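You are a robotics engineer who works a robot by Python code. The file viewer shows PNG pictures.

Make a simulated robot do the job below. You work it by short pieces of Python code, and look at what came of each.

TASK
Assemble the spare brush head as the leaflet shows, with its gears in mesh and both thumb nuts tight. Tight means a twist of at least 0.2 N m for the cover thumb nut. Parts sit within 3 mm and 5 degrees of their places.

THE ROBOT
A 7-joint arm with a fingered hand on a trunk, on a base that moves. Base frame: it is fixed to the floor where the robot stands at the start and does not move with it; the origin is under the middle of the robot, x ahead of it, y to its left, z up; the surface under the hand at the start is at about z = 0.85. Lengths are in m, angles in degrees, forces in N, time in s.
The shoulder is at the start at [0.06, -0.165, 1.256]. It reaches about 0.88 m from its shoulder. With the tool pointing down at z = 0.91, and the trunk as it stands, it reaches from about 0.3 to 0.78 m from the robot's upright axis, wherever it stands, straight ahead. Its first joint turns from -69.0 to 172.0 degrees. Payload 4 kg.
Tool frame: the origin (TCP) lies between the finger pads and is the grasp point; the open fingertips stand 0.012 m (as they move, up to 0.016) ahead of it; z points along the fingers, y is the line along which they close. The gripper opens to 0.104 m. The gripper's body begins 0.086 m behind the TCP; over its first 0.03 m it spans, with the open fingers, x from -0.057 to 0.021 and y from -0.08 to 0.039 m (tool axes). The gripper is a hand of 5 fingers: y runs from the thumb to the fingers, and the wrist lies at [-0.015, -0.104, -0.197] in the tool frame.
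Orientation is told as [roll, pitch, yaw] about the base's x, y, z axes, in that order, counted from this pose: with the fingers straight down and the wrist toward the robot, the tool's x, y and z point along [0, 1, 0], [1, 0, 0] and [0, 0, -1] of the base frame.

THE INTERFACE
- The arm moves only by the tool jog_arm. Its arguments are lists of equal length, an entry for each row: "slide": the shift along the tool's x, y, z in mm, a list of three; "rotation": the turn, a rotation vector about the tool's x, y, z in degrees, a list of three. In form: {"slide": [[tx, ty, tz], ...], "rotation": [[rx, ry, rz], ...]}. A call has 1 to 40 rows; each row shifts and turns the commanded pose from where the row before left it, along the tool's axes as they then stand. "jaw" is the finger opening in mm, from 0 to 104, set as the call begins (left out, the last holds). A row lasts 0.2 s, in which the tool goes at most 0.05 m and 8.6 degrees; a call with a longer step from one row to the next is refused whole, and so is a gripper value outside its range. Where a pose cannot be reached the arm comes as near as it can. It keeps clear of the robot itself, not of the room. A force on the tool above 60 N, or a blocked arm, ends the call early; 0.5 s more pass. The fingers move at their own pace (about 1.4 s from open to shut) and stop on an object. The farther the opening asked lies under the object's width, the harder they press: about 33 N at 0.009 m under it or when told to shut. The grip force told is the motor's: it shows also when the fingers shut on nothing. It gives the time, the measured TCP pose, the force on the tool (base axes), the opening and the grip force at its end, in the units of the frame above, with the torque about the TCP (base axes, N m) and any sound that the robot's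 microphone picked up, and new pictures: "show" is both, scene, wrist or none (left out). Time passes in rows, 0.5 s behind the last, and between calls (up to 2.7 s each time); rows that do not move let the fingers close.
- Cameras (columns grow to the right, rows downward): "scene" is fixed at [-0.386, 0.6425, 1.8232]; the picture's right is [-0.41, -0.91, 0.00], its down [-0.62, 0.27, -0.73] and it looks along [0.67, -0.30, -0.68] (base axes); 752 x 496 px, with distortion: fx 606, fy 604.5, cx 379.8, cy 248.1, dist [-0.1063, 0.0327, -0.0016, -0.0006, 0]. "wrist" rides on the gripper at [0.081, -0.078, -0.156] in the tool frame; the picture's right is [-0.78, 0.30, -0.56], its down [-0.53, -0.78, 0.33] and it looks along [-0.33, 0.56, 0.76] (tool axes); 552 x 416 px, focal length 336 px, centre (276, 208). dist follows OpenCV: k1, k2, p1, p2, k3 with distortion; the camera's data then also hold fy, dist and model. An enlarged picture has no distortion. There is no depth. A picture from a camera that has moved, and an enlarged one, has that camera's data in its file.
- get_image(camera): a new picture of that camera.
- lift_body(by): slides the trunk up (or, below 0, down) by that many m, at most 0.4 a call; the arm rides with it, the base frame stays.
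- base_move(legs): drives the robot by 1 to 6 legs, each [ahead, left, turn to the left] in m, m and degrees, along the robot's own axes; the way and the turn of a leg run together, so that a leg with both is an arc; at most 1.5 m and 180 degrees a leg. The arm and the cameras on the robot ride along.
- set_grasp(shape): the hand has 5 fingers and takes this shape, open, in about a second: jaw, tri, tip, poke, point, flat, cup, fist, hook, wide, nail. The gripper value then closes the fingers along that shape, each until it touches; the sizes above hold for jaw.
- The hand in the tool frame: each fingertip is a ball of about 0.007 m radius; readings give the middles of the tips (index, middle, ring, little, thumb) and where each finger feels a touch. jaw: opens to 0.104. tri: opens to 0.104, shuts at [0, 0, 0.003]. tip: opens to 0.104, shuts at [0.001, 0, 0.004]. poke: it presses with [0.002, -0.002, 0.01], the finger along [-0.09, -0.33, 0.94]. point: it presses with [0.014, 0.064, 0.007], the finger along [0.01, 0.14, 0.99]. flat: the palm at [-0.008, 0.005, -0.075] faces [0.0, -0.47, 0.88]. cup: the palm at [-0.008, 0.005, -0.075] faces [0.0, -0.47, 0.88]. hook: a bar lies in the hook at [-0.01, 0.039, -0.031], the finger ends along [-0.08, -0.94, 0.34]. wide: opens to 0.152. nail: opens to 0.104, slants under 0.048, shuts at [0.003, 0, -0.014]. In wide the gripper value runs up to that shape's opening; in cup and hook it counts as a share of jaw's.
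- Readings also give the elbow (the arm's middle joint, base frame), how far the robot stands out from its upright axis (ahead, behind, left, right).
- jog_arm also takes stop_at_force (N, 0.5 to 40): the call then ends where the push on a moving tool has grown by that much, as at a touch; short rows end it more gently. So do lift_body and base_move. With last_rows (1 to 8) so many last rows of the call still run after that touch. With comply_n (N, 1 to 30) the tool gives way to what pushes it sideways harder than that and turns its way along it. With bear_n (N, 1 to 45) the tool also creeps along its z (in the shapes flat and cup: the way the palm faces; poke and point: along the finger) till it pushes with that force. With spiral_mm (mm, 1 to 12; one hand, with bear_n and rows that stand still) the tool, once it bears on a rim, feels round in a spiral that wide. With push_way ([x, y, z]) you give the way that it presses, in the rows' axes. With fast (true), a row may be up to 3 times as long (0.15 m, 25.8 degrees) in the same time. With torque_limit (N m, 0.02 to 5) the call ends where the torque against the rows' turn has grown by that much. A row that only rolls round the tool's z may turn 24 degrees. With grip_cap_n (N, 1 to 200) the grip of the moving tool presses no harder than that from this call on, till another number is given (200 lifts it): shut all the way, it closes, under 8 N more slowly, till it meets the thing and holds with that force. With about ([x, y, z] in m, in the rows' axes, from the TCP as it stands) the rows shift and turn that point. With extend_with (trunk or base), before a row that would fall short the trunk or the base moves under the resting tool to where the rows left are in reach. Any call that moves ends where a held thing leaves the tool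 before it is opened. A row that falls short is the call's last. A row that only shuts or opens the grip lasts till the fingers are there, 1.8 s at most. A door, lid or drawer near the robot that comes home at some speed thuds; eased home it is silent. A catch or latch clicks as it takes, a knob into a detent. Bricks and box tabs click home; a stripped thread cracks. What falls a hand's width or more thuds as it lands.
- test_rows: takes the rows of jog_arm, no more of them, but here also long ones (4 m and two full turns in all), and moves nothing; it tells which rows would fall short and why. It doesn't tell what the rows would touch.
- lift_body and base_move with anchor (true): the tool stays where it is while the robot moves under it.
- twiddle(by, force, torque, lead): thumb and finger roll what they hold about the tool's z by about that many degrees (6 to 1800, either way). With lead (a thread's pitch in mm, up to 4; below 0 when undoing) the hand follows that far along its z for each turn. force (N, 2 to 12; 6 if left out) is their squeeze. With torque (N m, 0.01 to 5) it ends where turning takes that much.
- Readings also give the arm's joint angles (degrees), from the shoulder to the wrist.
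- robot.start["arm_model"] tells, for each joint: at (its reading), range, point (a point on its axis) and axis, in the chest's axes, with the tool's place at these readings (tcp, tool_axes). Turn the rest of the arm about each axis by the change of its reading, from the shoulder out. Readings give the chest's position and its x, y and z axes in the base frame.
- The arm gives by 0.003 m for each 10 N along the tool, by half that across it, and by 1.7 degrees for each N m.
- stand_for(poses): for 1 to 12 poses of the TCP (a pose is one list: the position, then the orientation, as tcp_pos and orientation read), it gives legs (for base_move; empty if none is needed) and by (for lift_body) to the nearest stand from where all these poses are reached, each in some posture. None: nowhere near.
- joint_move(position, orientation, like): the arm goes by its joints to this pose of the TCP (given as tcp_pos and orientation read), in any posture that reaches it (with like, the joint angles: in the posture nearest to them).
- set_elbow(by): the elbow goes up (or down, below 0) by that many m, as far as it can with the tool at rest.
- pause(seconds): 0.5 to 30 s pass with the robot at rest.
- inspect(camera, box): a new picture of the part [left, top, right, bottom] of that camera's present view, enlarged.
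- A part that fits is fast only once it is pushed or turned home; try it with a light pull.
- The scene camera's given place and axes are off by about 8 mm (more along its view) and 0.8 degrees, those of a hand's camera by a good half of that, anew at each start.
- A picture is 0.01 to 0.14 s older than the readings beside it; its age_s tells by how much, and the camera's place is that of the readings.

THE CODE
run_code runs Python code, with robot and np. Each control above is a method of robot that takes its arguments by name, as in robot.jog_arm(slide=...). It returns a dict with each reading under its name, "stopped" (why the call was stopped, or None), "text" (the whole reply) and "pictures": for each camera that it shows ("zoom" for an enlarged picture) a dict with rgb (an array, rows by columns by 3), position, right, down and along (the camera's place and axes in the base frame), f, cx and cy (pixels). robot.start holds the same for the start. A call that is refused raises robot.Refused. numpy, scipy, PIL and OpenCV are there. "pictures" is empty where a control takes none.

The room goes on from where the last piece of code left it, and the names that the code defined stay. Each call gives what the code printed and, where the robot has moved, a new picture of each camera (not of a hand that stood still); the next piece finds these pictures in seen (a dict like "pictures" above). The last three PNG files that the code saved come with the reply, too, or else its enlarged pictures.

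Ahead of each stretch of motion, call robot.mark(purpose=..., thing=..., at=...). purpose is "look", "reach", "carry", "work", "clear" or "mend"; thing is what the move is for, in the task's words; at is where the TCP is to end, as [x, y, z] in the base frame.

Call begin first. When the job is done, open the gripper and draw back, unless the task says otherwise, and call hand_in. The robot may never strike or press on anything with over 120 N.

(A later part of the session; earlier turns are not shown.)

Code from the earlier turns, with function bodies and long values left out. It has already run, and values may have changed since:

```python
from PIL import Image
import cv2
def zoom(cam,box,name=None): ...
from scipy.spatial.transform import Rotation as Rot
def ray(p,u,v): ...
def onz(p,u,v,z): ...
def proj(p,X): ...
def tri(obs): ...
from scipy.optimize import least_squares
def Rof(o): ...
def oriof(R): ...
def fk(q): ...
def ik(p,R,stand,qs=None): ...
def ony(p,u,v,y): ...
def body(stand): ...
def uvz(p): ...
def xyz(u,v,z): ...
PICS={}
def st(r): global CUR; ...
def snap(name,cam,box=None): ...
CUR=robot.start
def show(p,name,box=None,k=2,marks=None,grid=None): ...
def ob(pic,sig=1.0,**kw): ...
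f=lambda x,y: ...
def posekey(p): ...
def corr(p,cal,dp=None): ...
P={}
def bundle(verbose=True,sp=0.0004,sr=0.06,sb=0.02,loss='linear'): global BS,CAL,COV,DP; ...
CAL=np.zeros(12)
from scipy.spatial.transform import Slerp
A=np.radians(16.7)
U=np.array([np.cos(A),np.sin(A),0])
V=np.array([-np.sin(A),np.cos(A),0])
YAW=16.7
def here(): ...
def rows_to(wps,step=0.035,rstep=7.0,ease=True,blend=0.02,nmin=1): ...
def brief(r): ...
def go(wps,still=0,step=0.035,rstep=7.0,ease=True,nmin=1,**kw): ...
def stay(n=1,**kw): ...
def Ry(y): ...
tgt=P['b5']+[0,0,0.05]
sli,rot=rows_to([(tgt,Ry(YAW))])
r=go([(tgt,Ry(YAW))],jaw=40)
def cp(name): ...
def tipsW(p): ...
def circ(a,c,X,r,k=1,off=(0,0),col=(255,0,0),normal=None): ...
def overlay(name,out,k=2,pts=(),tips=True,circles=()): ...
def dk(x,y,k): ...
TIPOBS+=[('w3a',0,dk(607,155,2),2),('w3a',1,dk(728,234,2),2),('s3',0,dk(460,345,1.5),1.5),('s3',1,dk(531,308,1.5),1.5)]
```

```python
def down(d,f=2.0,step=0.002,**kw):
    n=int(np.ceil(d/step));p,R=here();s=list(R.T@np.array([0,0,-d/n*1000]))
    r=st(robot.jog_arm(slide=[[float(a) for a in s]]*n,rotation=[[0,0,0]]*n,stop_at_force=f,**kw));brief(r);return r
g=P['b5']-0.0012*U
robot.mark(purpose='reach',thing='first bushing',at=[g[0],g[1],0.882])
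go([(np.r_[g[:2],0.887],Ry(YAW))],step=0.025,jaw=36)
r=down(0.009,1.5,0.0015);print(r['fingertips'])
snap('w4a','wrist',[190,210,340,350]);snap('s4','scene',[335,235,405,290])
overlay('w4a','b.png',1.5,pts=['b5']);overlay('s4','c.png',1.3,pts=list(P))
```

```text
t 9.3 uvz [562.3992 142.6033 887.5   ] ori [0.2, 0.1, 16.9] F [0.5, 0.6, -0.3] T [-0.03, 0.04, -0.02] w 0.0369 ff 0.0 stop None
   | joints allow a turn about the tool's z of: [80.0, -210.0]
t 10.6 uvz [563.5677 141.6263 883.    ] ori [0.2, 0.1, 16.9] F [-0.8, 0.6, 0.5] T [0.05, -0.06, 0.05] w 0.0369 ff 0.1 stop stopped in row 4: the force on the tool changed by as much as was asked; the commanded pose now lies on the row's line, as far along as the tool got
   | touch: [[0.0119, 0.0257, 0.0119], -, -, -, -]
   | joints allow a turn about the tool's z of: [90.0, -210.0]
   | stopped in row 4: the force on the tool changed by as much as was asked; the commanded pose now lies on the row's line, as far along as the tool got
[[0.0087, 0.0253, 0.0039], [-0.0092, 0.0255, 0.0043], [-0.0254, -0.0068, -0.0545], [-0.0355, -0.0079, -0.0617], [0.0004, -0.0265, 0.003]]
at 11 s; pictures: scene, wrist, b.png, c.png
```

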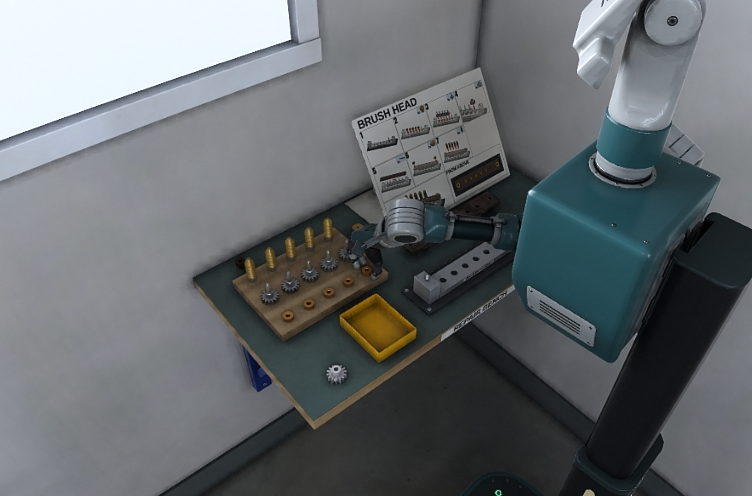

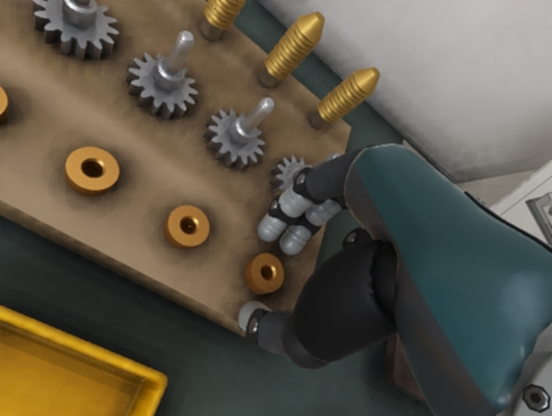

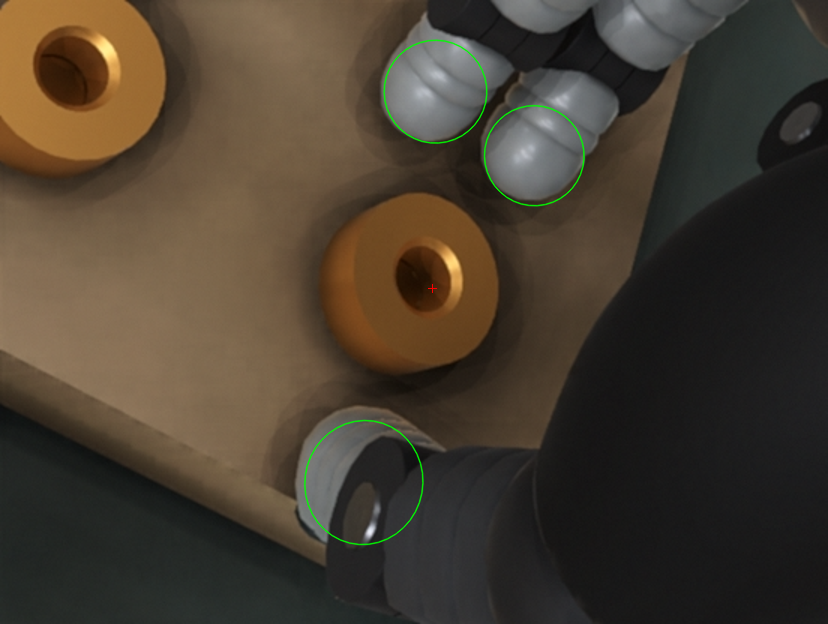

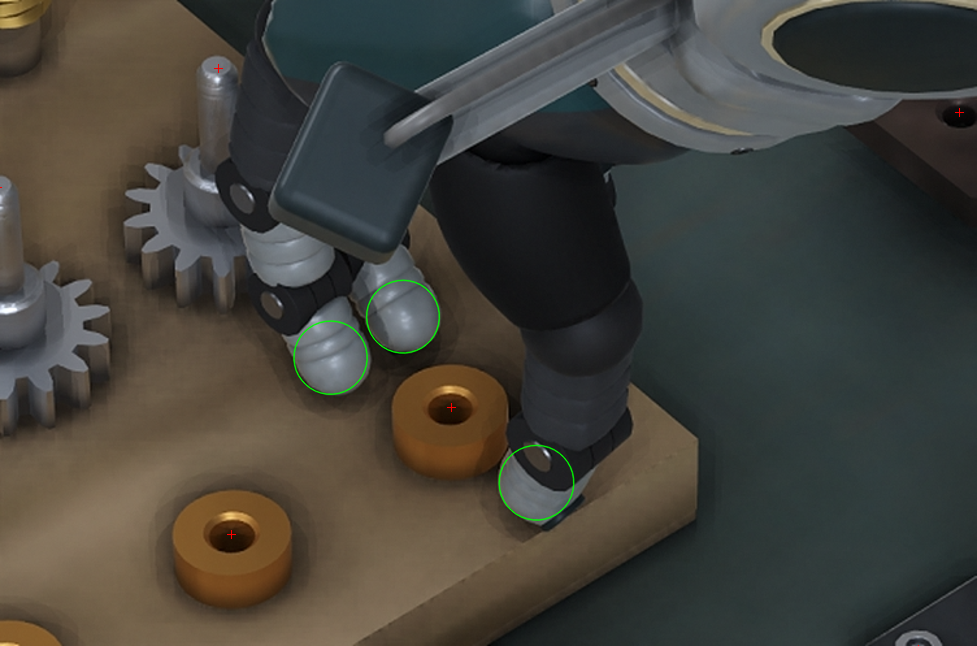

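```python
r=stay(3,jaw=0,grip_cap_n=12,bear_n=2);print(r['fingertips'])
snap('w5a','wrist',[190,210,340,350]);snap('s5','scene',[335,235,405,290])
overlay('w5a','b.png',1.5,pts=['b5']);overlay('s5','c.png',1.3,pts=list(P))
```

```text
t 12.7 uvz [563.2708 142.0286 883.4   ] ori [0.2, 0.1, 16.9] F [0.2, 0.2, 1.1] T [0.0, -0.02, 0.02] w 0.013 ff 12.2 stop None
   | mean force: [0.42, 0.47, 0.9]
   | touch: [[0.0051, 0.0096, 0.0057], [-0.0063, 0.0085, 0.0038], -, -, [-0.0002, -0.0107, 0.0031]]
   | joints allow a turn about the tool's z of: [90.0, -210.0]
[[0.0094, 0.0124, 0.0038], [-0.0087, 0.0122, 0.0035], [-0.0252, -0.0069, -0.0629], [-0.0354, -0.0075, -0.0679], [-0.0002, -0.0162, 0.0021]]
at 13 s; pictures: scene, wrist, b.png, c.png
```

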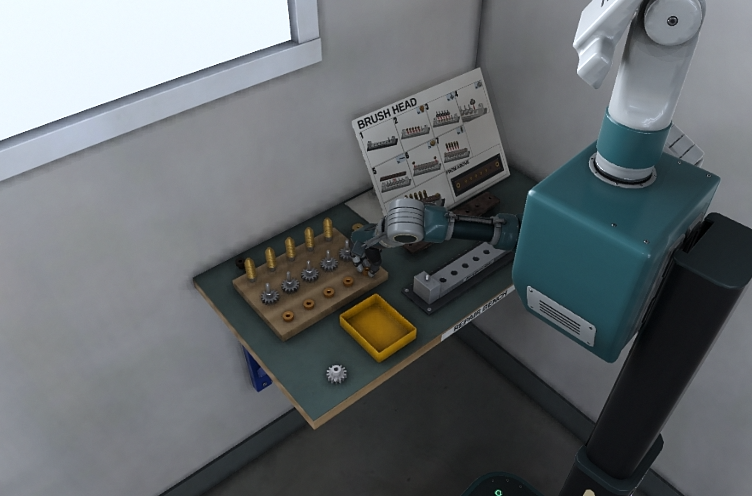

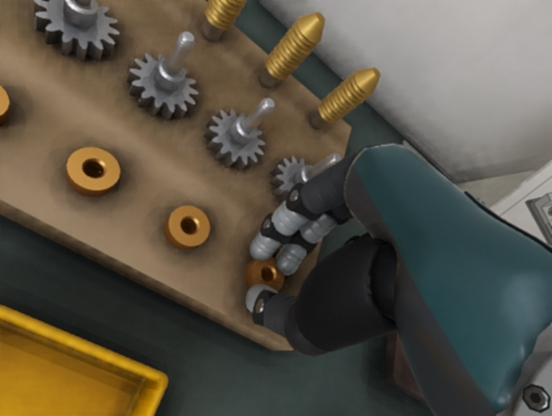

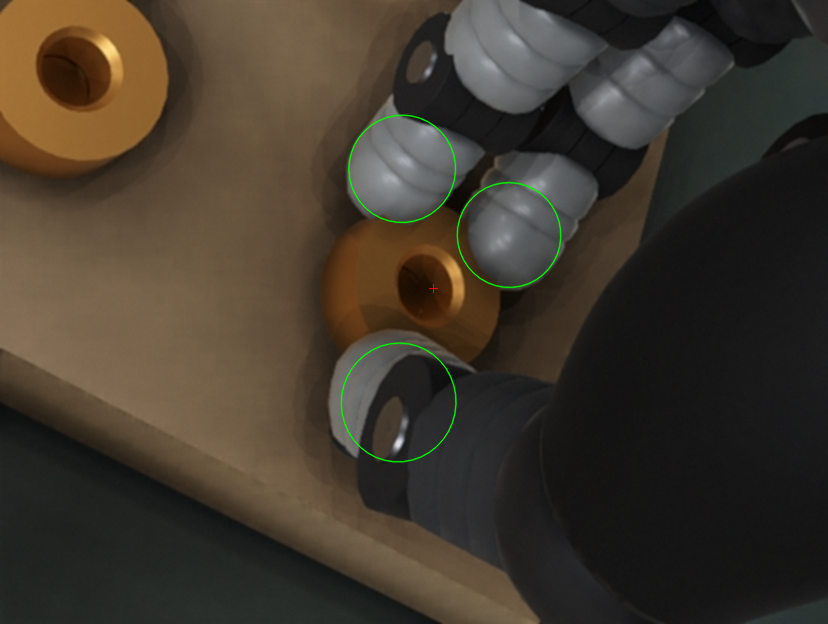

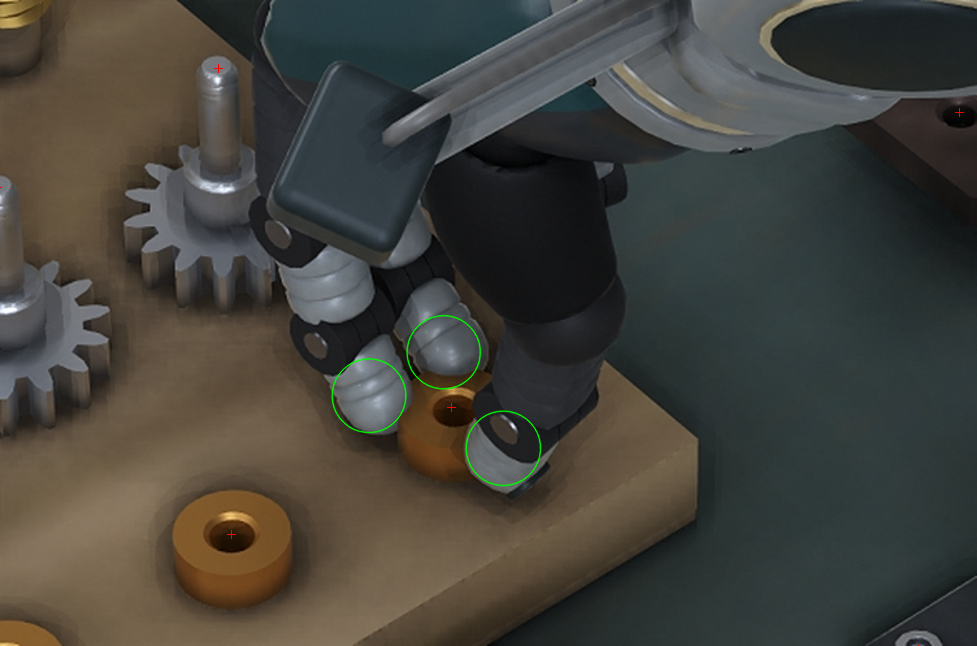

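```python
def lift(d,step=0.008,**kw):
    p,R=here();return go([(p+[0,0,d],R)],step=step,**kw)
p,R=here()
robot.mark(purpose='carry',thing='first bushing',at=list(p+[0,0,0.035]))
r=lift(0.035);print(r['fingertips'])
snap('w6a','wrist',[190,210,340,350]);snap('s6','scene',[335,225,405,280])
overlay('w6a','b.png',1.5,pts=['b5']);overlay('s6','c.png',1.3,pts=list(P))
```

```text
t 14.2 uvz [564.152  141.1378 919.1   ] ori [0.0, 0.0, 16.7] F [0.6, 0.1, -0.4] T [0.03, -0.01, 0.02] w 0.0092 ff 12.3 stop None
   | touch: [[0.0046, 0.0035, 0.0049], [-0.0064, 0.0054, 0.0084], -, -, [-0.0052, -0.0112, 0.0084]]
   | joints allow a turn about the tool's z of: [70.0, -220.0]
[[0.009, 0.0078, 0.0036], [-0.0097, 0.0088, 0.0031], [-0.025, -0.0059, -0.0646], [-0.0372, -0.005, -0.07], [-0.0021, -0.011, 0.0015]]
at 14 s; pictures: scene, wrist, b.png, c.png
```

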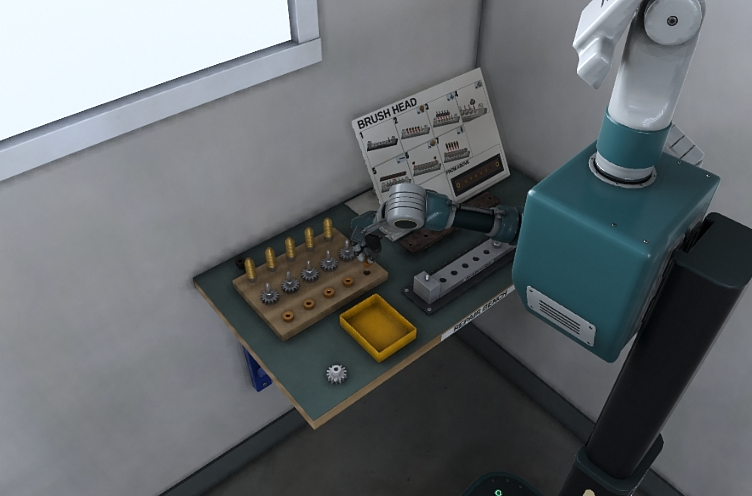

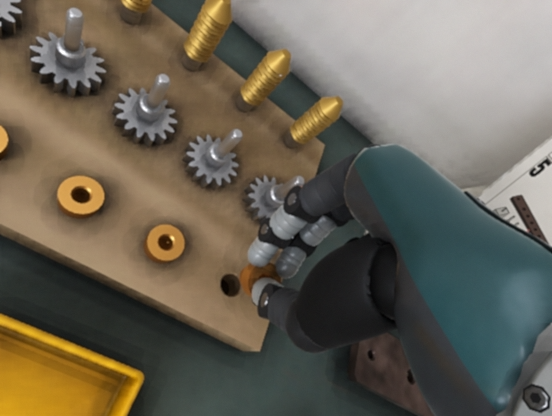

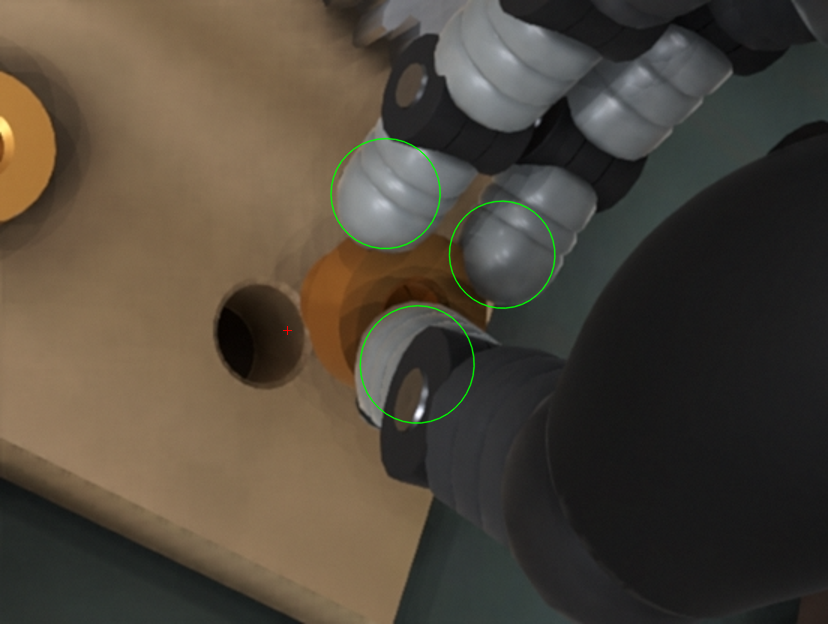

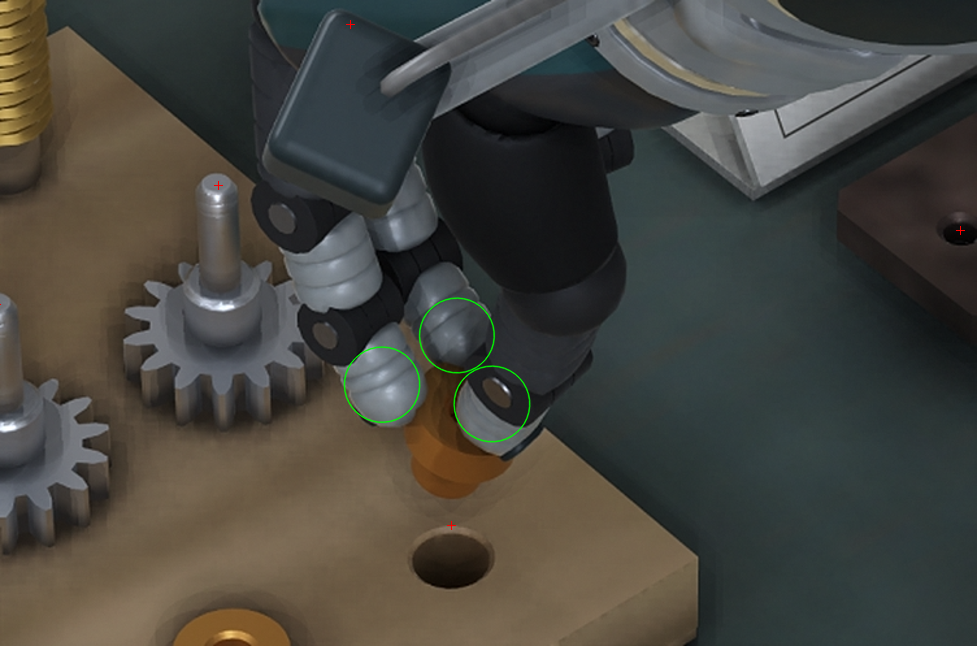

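```python
snap('w6b','wrist',[225,245,305,310]);snap('s6b','scene',[355,250,385,277])
show(PICS['w6b'],'a.png',k=1.5);show(PICS['s6b'],'b.png',k=1.3)
print(PICS['w6b']['f'],PICS['s6b']['f'])
```

```text
2152.5 9029.6
at 14 s; pictures: a.png, b.png
```

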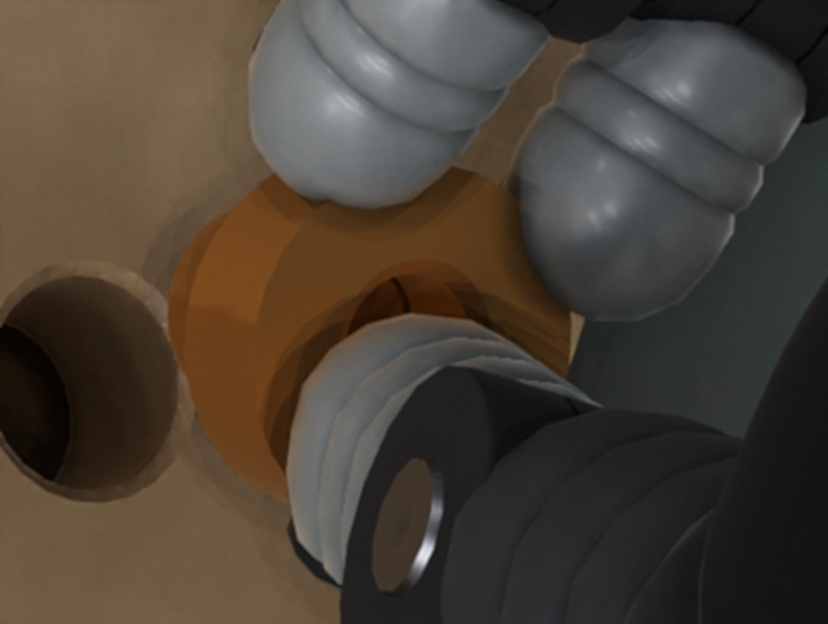

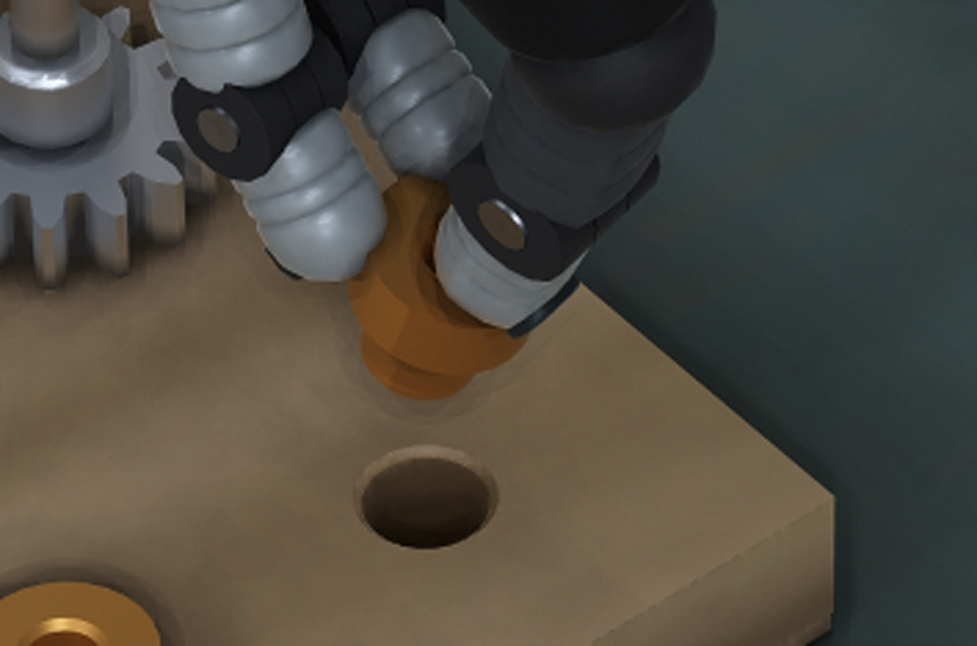

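```python
def ringpts(X,n,r,N=180):
    n=np.array(n,float);n/=np.linalg.norm(n);e1=np.cross(n,[0.3,0.9,0.1]);e1/=np.linalg.norm(e1);e2=np.cross(n,e1);t=np.linspace(0,2*np.pi,N)
    return X+r*(np.cos(t)[:,None]*e1+np.sin(t)[:,None]*e2)
def projN(c,X):
    d=X-c['position'];z=d@c['along'];return np.c_[c['cx']+c['f']*(d@c['right'])/z,c['cy']+c['f']*(d@c['down'])/z]
def ringdist(c,X,n,r,uv):
    # signed radial distance (m) on the ring's plane
    out=[]
    for u,v in uv:
        o,d=ray(c,u,v);t=((X-o)@n)/(d@n);out.append(np.linalg.norm(o+t*d-X)-r)
    return np.array(out)
cw,cs=cp('w6b'),cp('s6b')
K=lambda L,k:[dk(a,b,k) for a,b in L]
data=[(cw,0,K([(303,225),(275,270),(262,330),(262,400),(275,460),(455,167),(500,185),(570,320)],1.5)),(cw,1,K([(228,215),(197,262),(186,330),(195,400),(235,462),(280,497)],1.5)),(cw,2,K([(185,250),(169,310),(178,355)],1.5)),
(cs,0,K([(385,195),(375,240),(390,285),(420,312),(405,175)],1.3)),(cs,1,K([(350,290),(365,330),(405,360),(460,375),(505,362),(525,340)],1.3)),(cs,2,K([(362,350),(380,383),(425,400),(465,385)],1.3))]
def nrm(a,b): n=a*U+b*V+np.array([0,0,1.]);return n/np.linalg.norm(n)
def fres(x):
    X=x[:3];n=nrm(x[3],x[4]);rings=[(0,0.011),(x[5],0.011),(x[6],x[7])]
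    return np.concatenate([ringdist(c,X-n*rings[i][0],n,rings[i][1],uv) for c,i,uv in data]+[[(x[5]-0.008)*.3,(x[7]-0.0068)*.3]])*1000
p,R=here()
s=least_squares(fres,np.r_[p-[0,0,0.008],-0.3,0,0.008,0.02,0.0068]);x=s.x;n=nrm(x[3],x[4])
print(uvz(x[:3]-p)*1000,np.degrees(np.arctan(x[3:5])),x[5:]*1000,s.fun.std());print('stem end',uvz(x[:3]-n*x[6])*1000,'hole',uvz(P['b5'])*1000)
for nm,c,k,o in (('w6b',cw,1.5,'a.png'),('s6b',cs,1.3,'b.png')):
    a=show(PICS[nm],None,k=k)
    for h,r_ in [(0,.011),(x[5],.011),(x[6],x[7])]: circ(a,c,x[:3]-n*h,r_,k,normal=n,col=(0,255,255))
    circ(a,c,np.r_[P['b5'][:2],0.8711],0.0083,k,normal=[0,0,1])
    Image.fromarray(a).save(o)
BX=x.copy()
```

```text
[ -2.1559  -4.5906 -10.4524] [-16.7254  -6.259 ] [ 9.4058 20.6855  6.7598] 0.3092572442062326
stem end [567.9165 138.7081 888.9456] hole [563.3516 141.252  879.3304]
at 14 s; pictures: a.png, b.png
```

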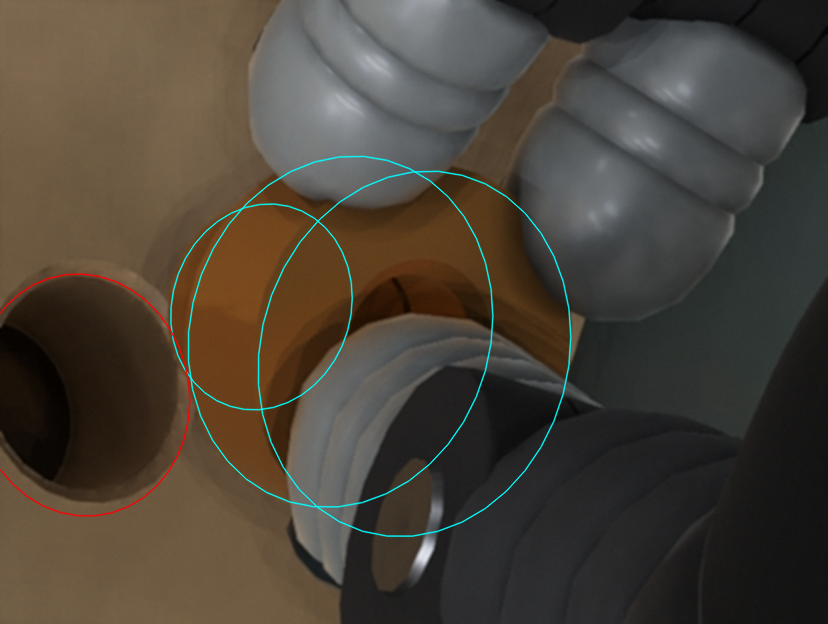

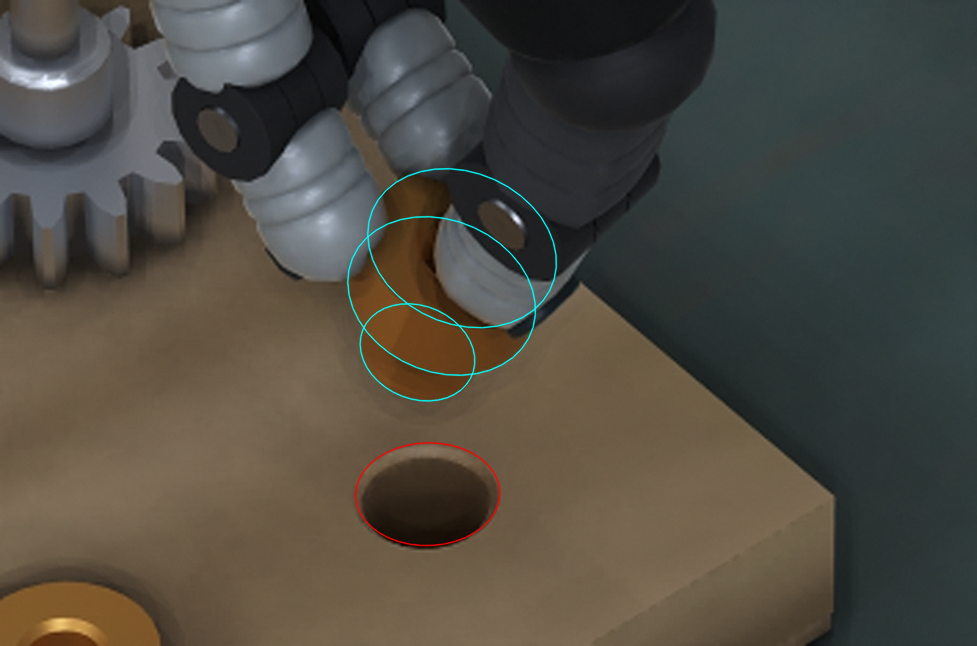

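```python
p,R=here();n=nrm(BX[3],BX[4]);E=BX[:3]-n*BX[6]
ax=np.cross(n,[0,0,1.]);ang=np.arcsin(np.linalg.norm(ax));D=Rot.from_rotvec(ax/np.linalg.norm(ax)*ang*0.72).as_matrix()
H=np.r_[P['b5'][:2],0.8711]-0.0003*U
w1=(H+[0,0,0.004]+D@(p-E),D@R);w2=(H+[0,0,-0.008]+D@(p-E),D@R)
robot.mark(purpose='mend',thing='first bushing, tilted in the grip',at=list(w2[0]))
r=go([w1,w2],step=0.004,rstep=4,ease=False,stop_at_force=4);print(r['fingertips'])
snap('w7a','wrist',[190,210,340,350]);snap('s7','scene',[335,235,405,290])
overlay('w7a','b.png',1.5,pts=['b5']);overlay('s7','c.png',1.3,pts=list(P))
```

```text
t 16.3 uvz [563.9892 146.5112 897.    ] ori [-4.7, 12.1, 16.2] F [0.8, -0.6, -0.2] T [0.02, 0.01, -0.05] w 0.0092 ff 11.9 stop stopped in row 7: the force on the tool changed by as much as was asked; the commanded pose now lies on the row's line, as far along as the tool got
   | touch: [[0.0054, 0.0042, 0.0042], [-0.006, 0.0053, 0.0083], -, -, [-0.0049, -0.0122, 0.0096]]
   | joints allow a turn about the tool's z of: [70.0, -140.0]
   | stopped in row 7: the force on the tool changed by as much as was asked; the commanded pose now lies on the row's line, as far along as the tool got
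[[0.009, 0.0078, 0.0036], [-0.0097, 0.0088, 0.0031], [-0.025, -0.0059, -0.0646], [-0.0372, -0.005, -0.07], [-0.002, -0.011, 0.0011]]
at 16 s; pictures: scene, wrist, b.png, c.png
```

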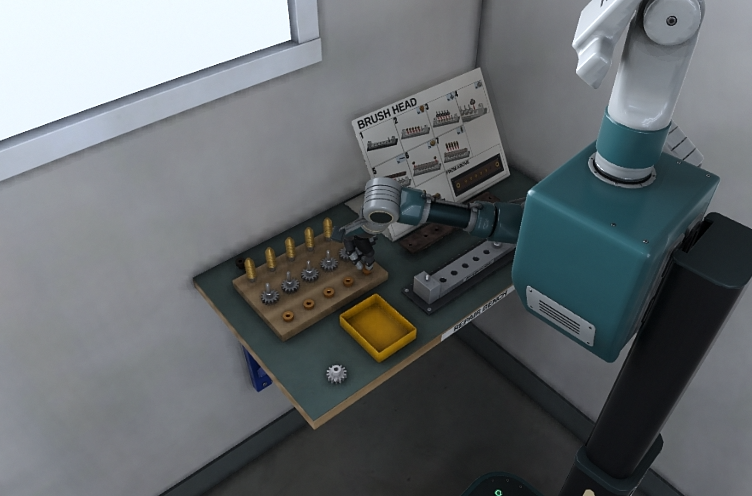

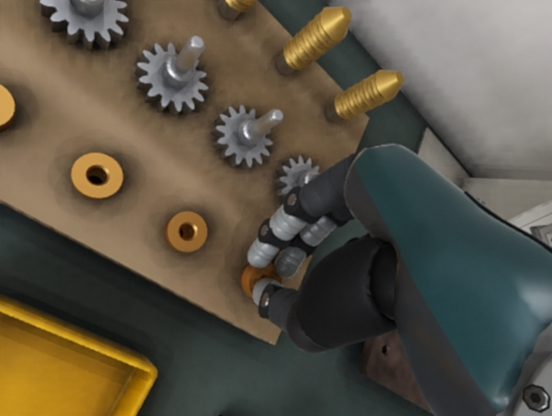

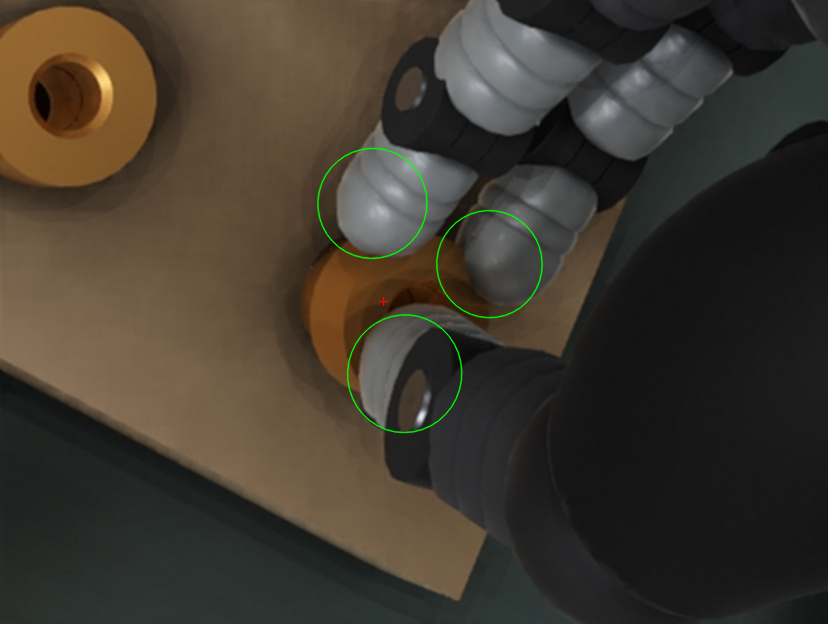

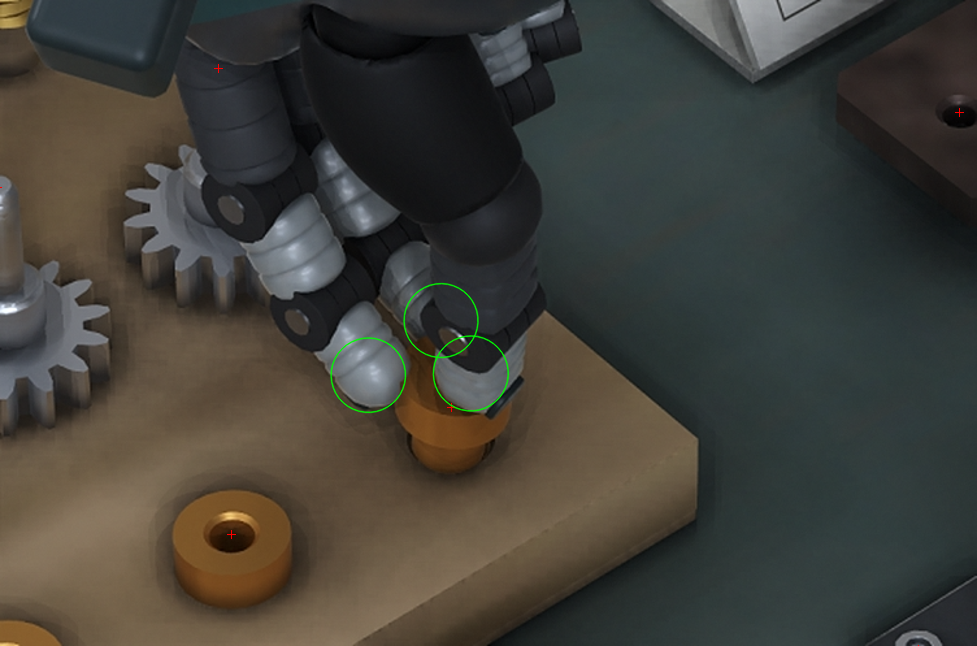

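```python
def camtool(p):
    R=Rof(p['ori']);return R.T@(p['position']-p['tcp']),R.T@np.array([p['right'],p['down'],p['along']]).T
for n_ in ('w0','w1','w2','w3','w4a','w5a','w6a','w7a'):
    t,B=camtool(PICS[n_]);print(n_,t*1000,np.degrees(Rot.from_matrix(B@camtool(PICS['w0'])[1].T).as_rotvec()))
r=down(0.005,4,0.0015)
r=stay(2,jaw=34);print(r['fingertips'])
snap('s8','scene',[335,235,405,290]);overlay('s8','c.png',1.3,pts=list(P))
```

```text
w0 [  81.2643  -78.1113 -154.2639] [0. 0. 0.]
w1 [  83.165   -77.9897 -155.8287] [-0.0111  0.0306 -0.0831]
w2 [  80.9576  -77.659  -154.4236] [ 0.0576 -0.0305 -0.0353]
w3 [  81.8881  -77.6303 -154.1719] [0.1145 0.0706 0.0267]
w4a [  83.7931  -78.5506 -155.0716] [-0.0137 -0.0959  0.134 ]
w5a [  83.735   -78.3592 -155.0721] [ 0.0578 -0.1128  0.1143]
w6a [  81.2247  -77.9468 -154.1   ] [ 0.1045 -0.0136 -0.0386]
w7a [  80.3451  -76.95   -155.3696] [-0.0405  0.0576 -0.0715]
t 17.5 uvz [563.8838 146.8561 897.2   ] ori [-4.7, 12.1, 16.2] F [0.7, 0.4, 0.1] T [-0.01, -0.03, 0.02] w 0.0092 ff 11.6 stop stopped in row 3: the force on the tool changed by as much as was asked; the commanded pose now lies on the row's line, as far along as the tool got
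   | touch: [[0.005, 0.0042, 0.0036], [-0.0059, 0.0054, 0.0077], -, -, [-0.0042, -0.0128, 0.009]]
   | joints allow a turn about the tool's z of: [70.0, -140.0]
   | stopped in row 3: the force on the tool changed by as much as was asked; the commanded pose now lies on the row's line, as far along as the tool got
t 18.6 uvz [563.4911 146.2431 897.7   ] ori [-4.6, 12.1, 16.3] F [-0.1, -0.4, -0.4] T [-0.03, 0.03, 0.01] w 0.0339 ff 0.0 stop None
   | mean force: [0.31, -0.21, 0.48]
   | joints allow a turn about the tool's z of: [70.0, -140.0]
[[0.0094, 0.0235, 0.0042], [-0.0094, 0.0237, 0.0038], [-0.0249, -0.007, -0.055], [-0.036, -0.0079, -0.0632], [-0.0002, -0.0259, 0.003]]
at 19 s; pictures: scene, wrist, c.png
```

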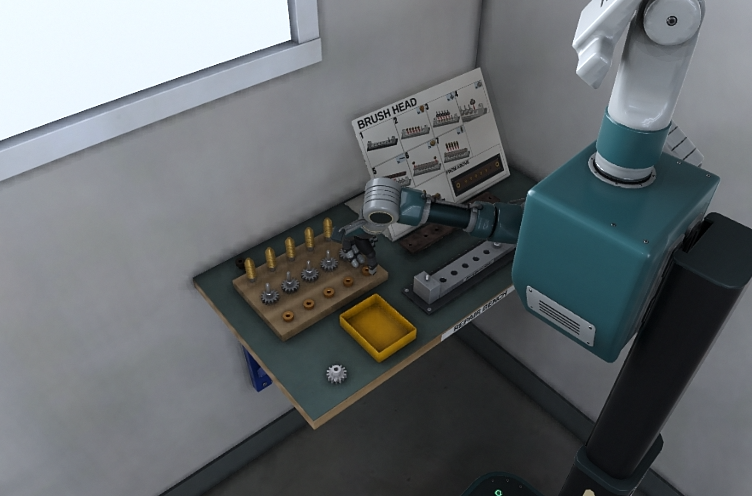

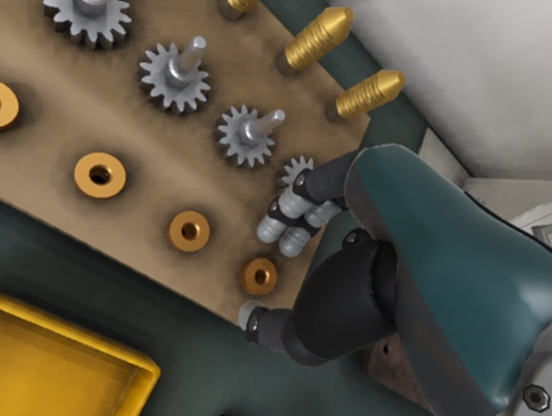

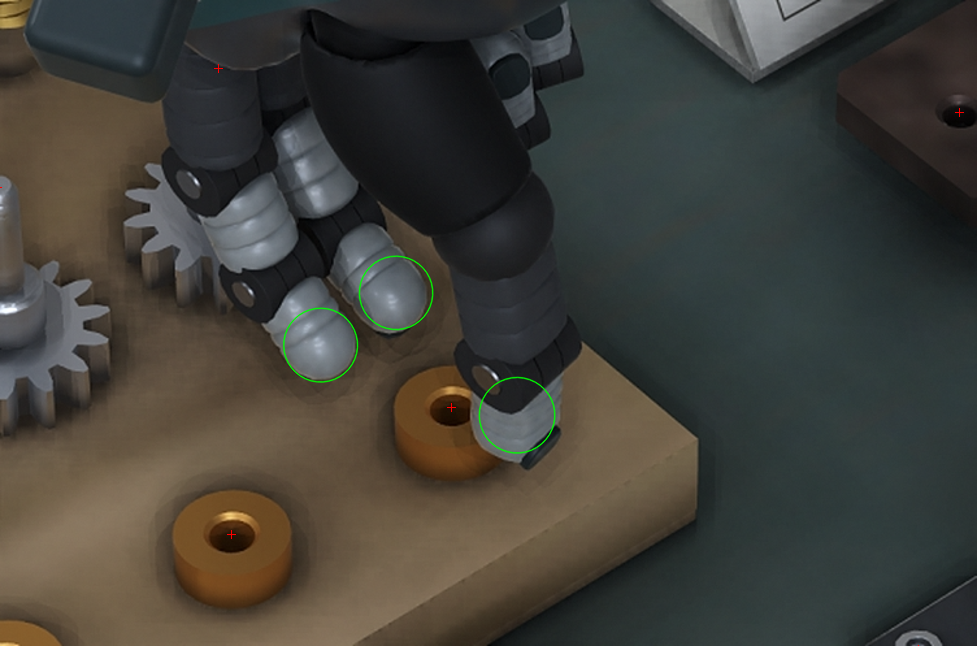

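```python
# keep track of the commanded pose: the readings are noisy by about 0.7 mm
CMD=[np.array(CUR['tcp_pos'],float),Rof(CUR['orientation'])]
HIST=[]
def here(): return CMD[0].copy(),CMD[1].copy()
def meas(): return np.array(CUR['tcp_pos'],float),Rof(CUR['orientation'])
def jog(sli,rot,**kw):
    sli=[[float(a) for a in s] for s in sli];rot=[[float(a) for a in s] for s in rot]
    r=st(robot.jog_arm(slide=sli,rotation=rot,**kw))
    p,R=here();path=[(p,R)]
    for s,w in zip(sli,rot):
        p=p+R@np.array(s)/1000;R=R@Rot.from_rotvec(np.radians(w)).as_matrix();path.append((p,R))
    pm,Rm=meas()
    if r['stopped']:
        best=None
        for (a,Ra),(b,Rb) in zip(path[:-1],path[1:]):
            w=Rot.from_matrix(Ra.T@Rb).as_rotvec()
            for t in np.linspace(0,1,21):
                q=a+(b-a)*t;Q=Ra@Rot.from_rotvec(w*t).as_matrix()
                e=np.linalg.norm(q-pm)+0.2*Rot.from_matrix(Q.T@Rm).magnitude()
                if best is None or e<best[0]:best=(e,q,Q)
        p,R=best[1:]
    if 'bear_n' in kw: p=p+R[:,2]*((pm-p)@R[:,2])
    if 'spiral_mm' in kw or 'comply_n' in kw: p=pm
    CMD[0],CMD[1]=p,R
    d=uvz(pm-p)*1000;dr=np.degrees(Rot.from_matrix(Rm@R.T).as_rotvec());HIST.append((p,d,dr))
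    brief(r);print('   cmd',uvz(p)*1000,'read-cmd',d.round(1),dr.round(2));return r
def go(wps,still=0,step=0.035,rstep=7.0,ease=True,nmin=1,**kw):
    sli,rot=rows_to(wps,step,rstep,ease,nmin=nmin)
    return jog(sli+[[0,0,0]]*still,rot+[[0,0,0]]*still,**kw)
def stay(n=1,**kw): return jog([[0,0,0]]*n,[[0,0,0]]*n,**kw)
def down(d,f=2.0,step=0.002,**kw):
    n=int(np.ceil(d/step));p,R=here();s=list(R.T@np.array([0,0,-d/n*1000]))
    return jog([s]*n,[[0,0,0]]*n,stop_at_force=f,**kw)
def brief(r):
    print('t',r['clock'],'uvz',(uvz(r['tcp_pos'])*1000).round(1),'ori',r['orientation'],'F',r['wrist_force'],'T',r['torque'],'w',r['gripper_width'],'ff',r['finger_force'],'stop',r['stopped'])
    known=('clock','tcp_pos','orientation','wrist_force','torque','gripper_width','finger_force','shape','fingertips','joint angles','elbow','trunk travel','robot x','stands out','chest','joints allow')
    for l in r['text'].split('\n'):
        if not l.startswith(known) and l!=r['stopped']: print('   |',l)
g=np.r_[P['b5'][:2],0.935]
robot.mark(purpose='mend',thing='first bushing, new grip',at=list(g))
go([(g,Ry(YAW))],step=0.02)
r=st(robot.set_grasp(shape='nail'));print(r['fingertips'])
r=go([(g-[0,0,0.0],Ry(YAW))],jaw=33);print(r['fingertips'])
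snap('w9a','wrist',[170,180,350,350]);snap('s9','scene',[325,220,405,285])
overlay('w9a','b.png',1.5,pts=['b5']);overlay('s9','c.png',1.3,pts=list(P))
```

```text
t 19.8 uvz [563.9 140.6 936.4] ori [0.1, 0.1, 16.7] F [0.0, -0.2, 0.4] T [0.02, -0.01, 0.01] w 0.034 ff 0.1 stop None
   cmd [563.3516 141.252  935.    ] read-cmd [ 0.5 -0.7  1.4] [ 0.07  0.12 -0.  ]
[[0.0009, 0.0593, 0.0021], [-0.0085, -0.0036, -0.0437], [-0.0249, -0.007, -0.055], [-0.0351, -0.009, -0.0627], [-0.0004, -0.0588, 0.0027]]
t 22.4 uvz [563.9 140.7 936.1] ori [0.1, 0.2, 16.7] F [-0.2, 1.0, 0.4] T [-0.03, 0.0, -0.01] w 0.0321 ff 0.0 stop None
   | mean force: [-0.21, 0.16, -0.18]
   cmd [563.3516 141.252  935.    ] read-cmd [ 0.6 -0.6  1.1] [ 0.04  0.22 -0.  ]
[[0.0019, 0.0226, -0.0139], [-0.0087, -0.0036, -0.0479], [-0.0253, -0.0069, -0.0568], [-0.0361, -0.0081, -0.0622], [0.0019, -0.0244, -0.0151]]
at 22 s; pictures: scene, wrist, b.png, c.png
```

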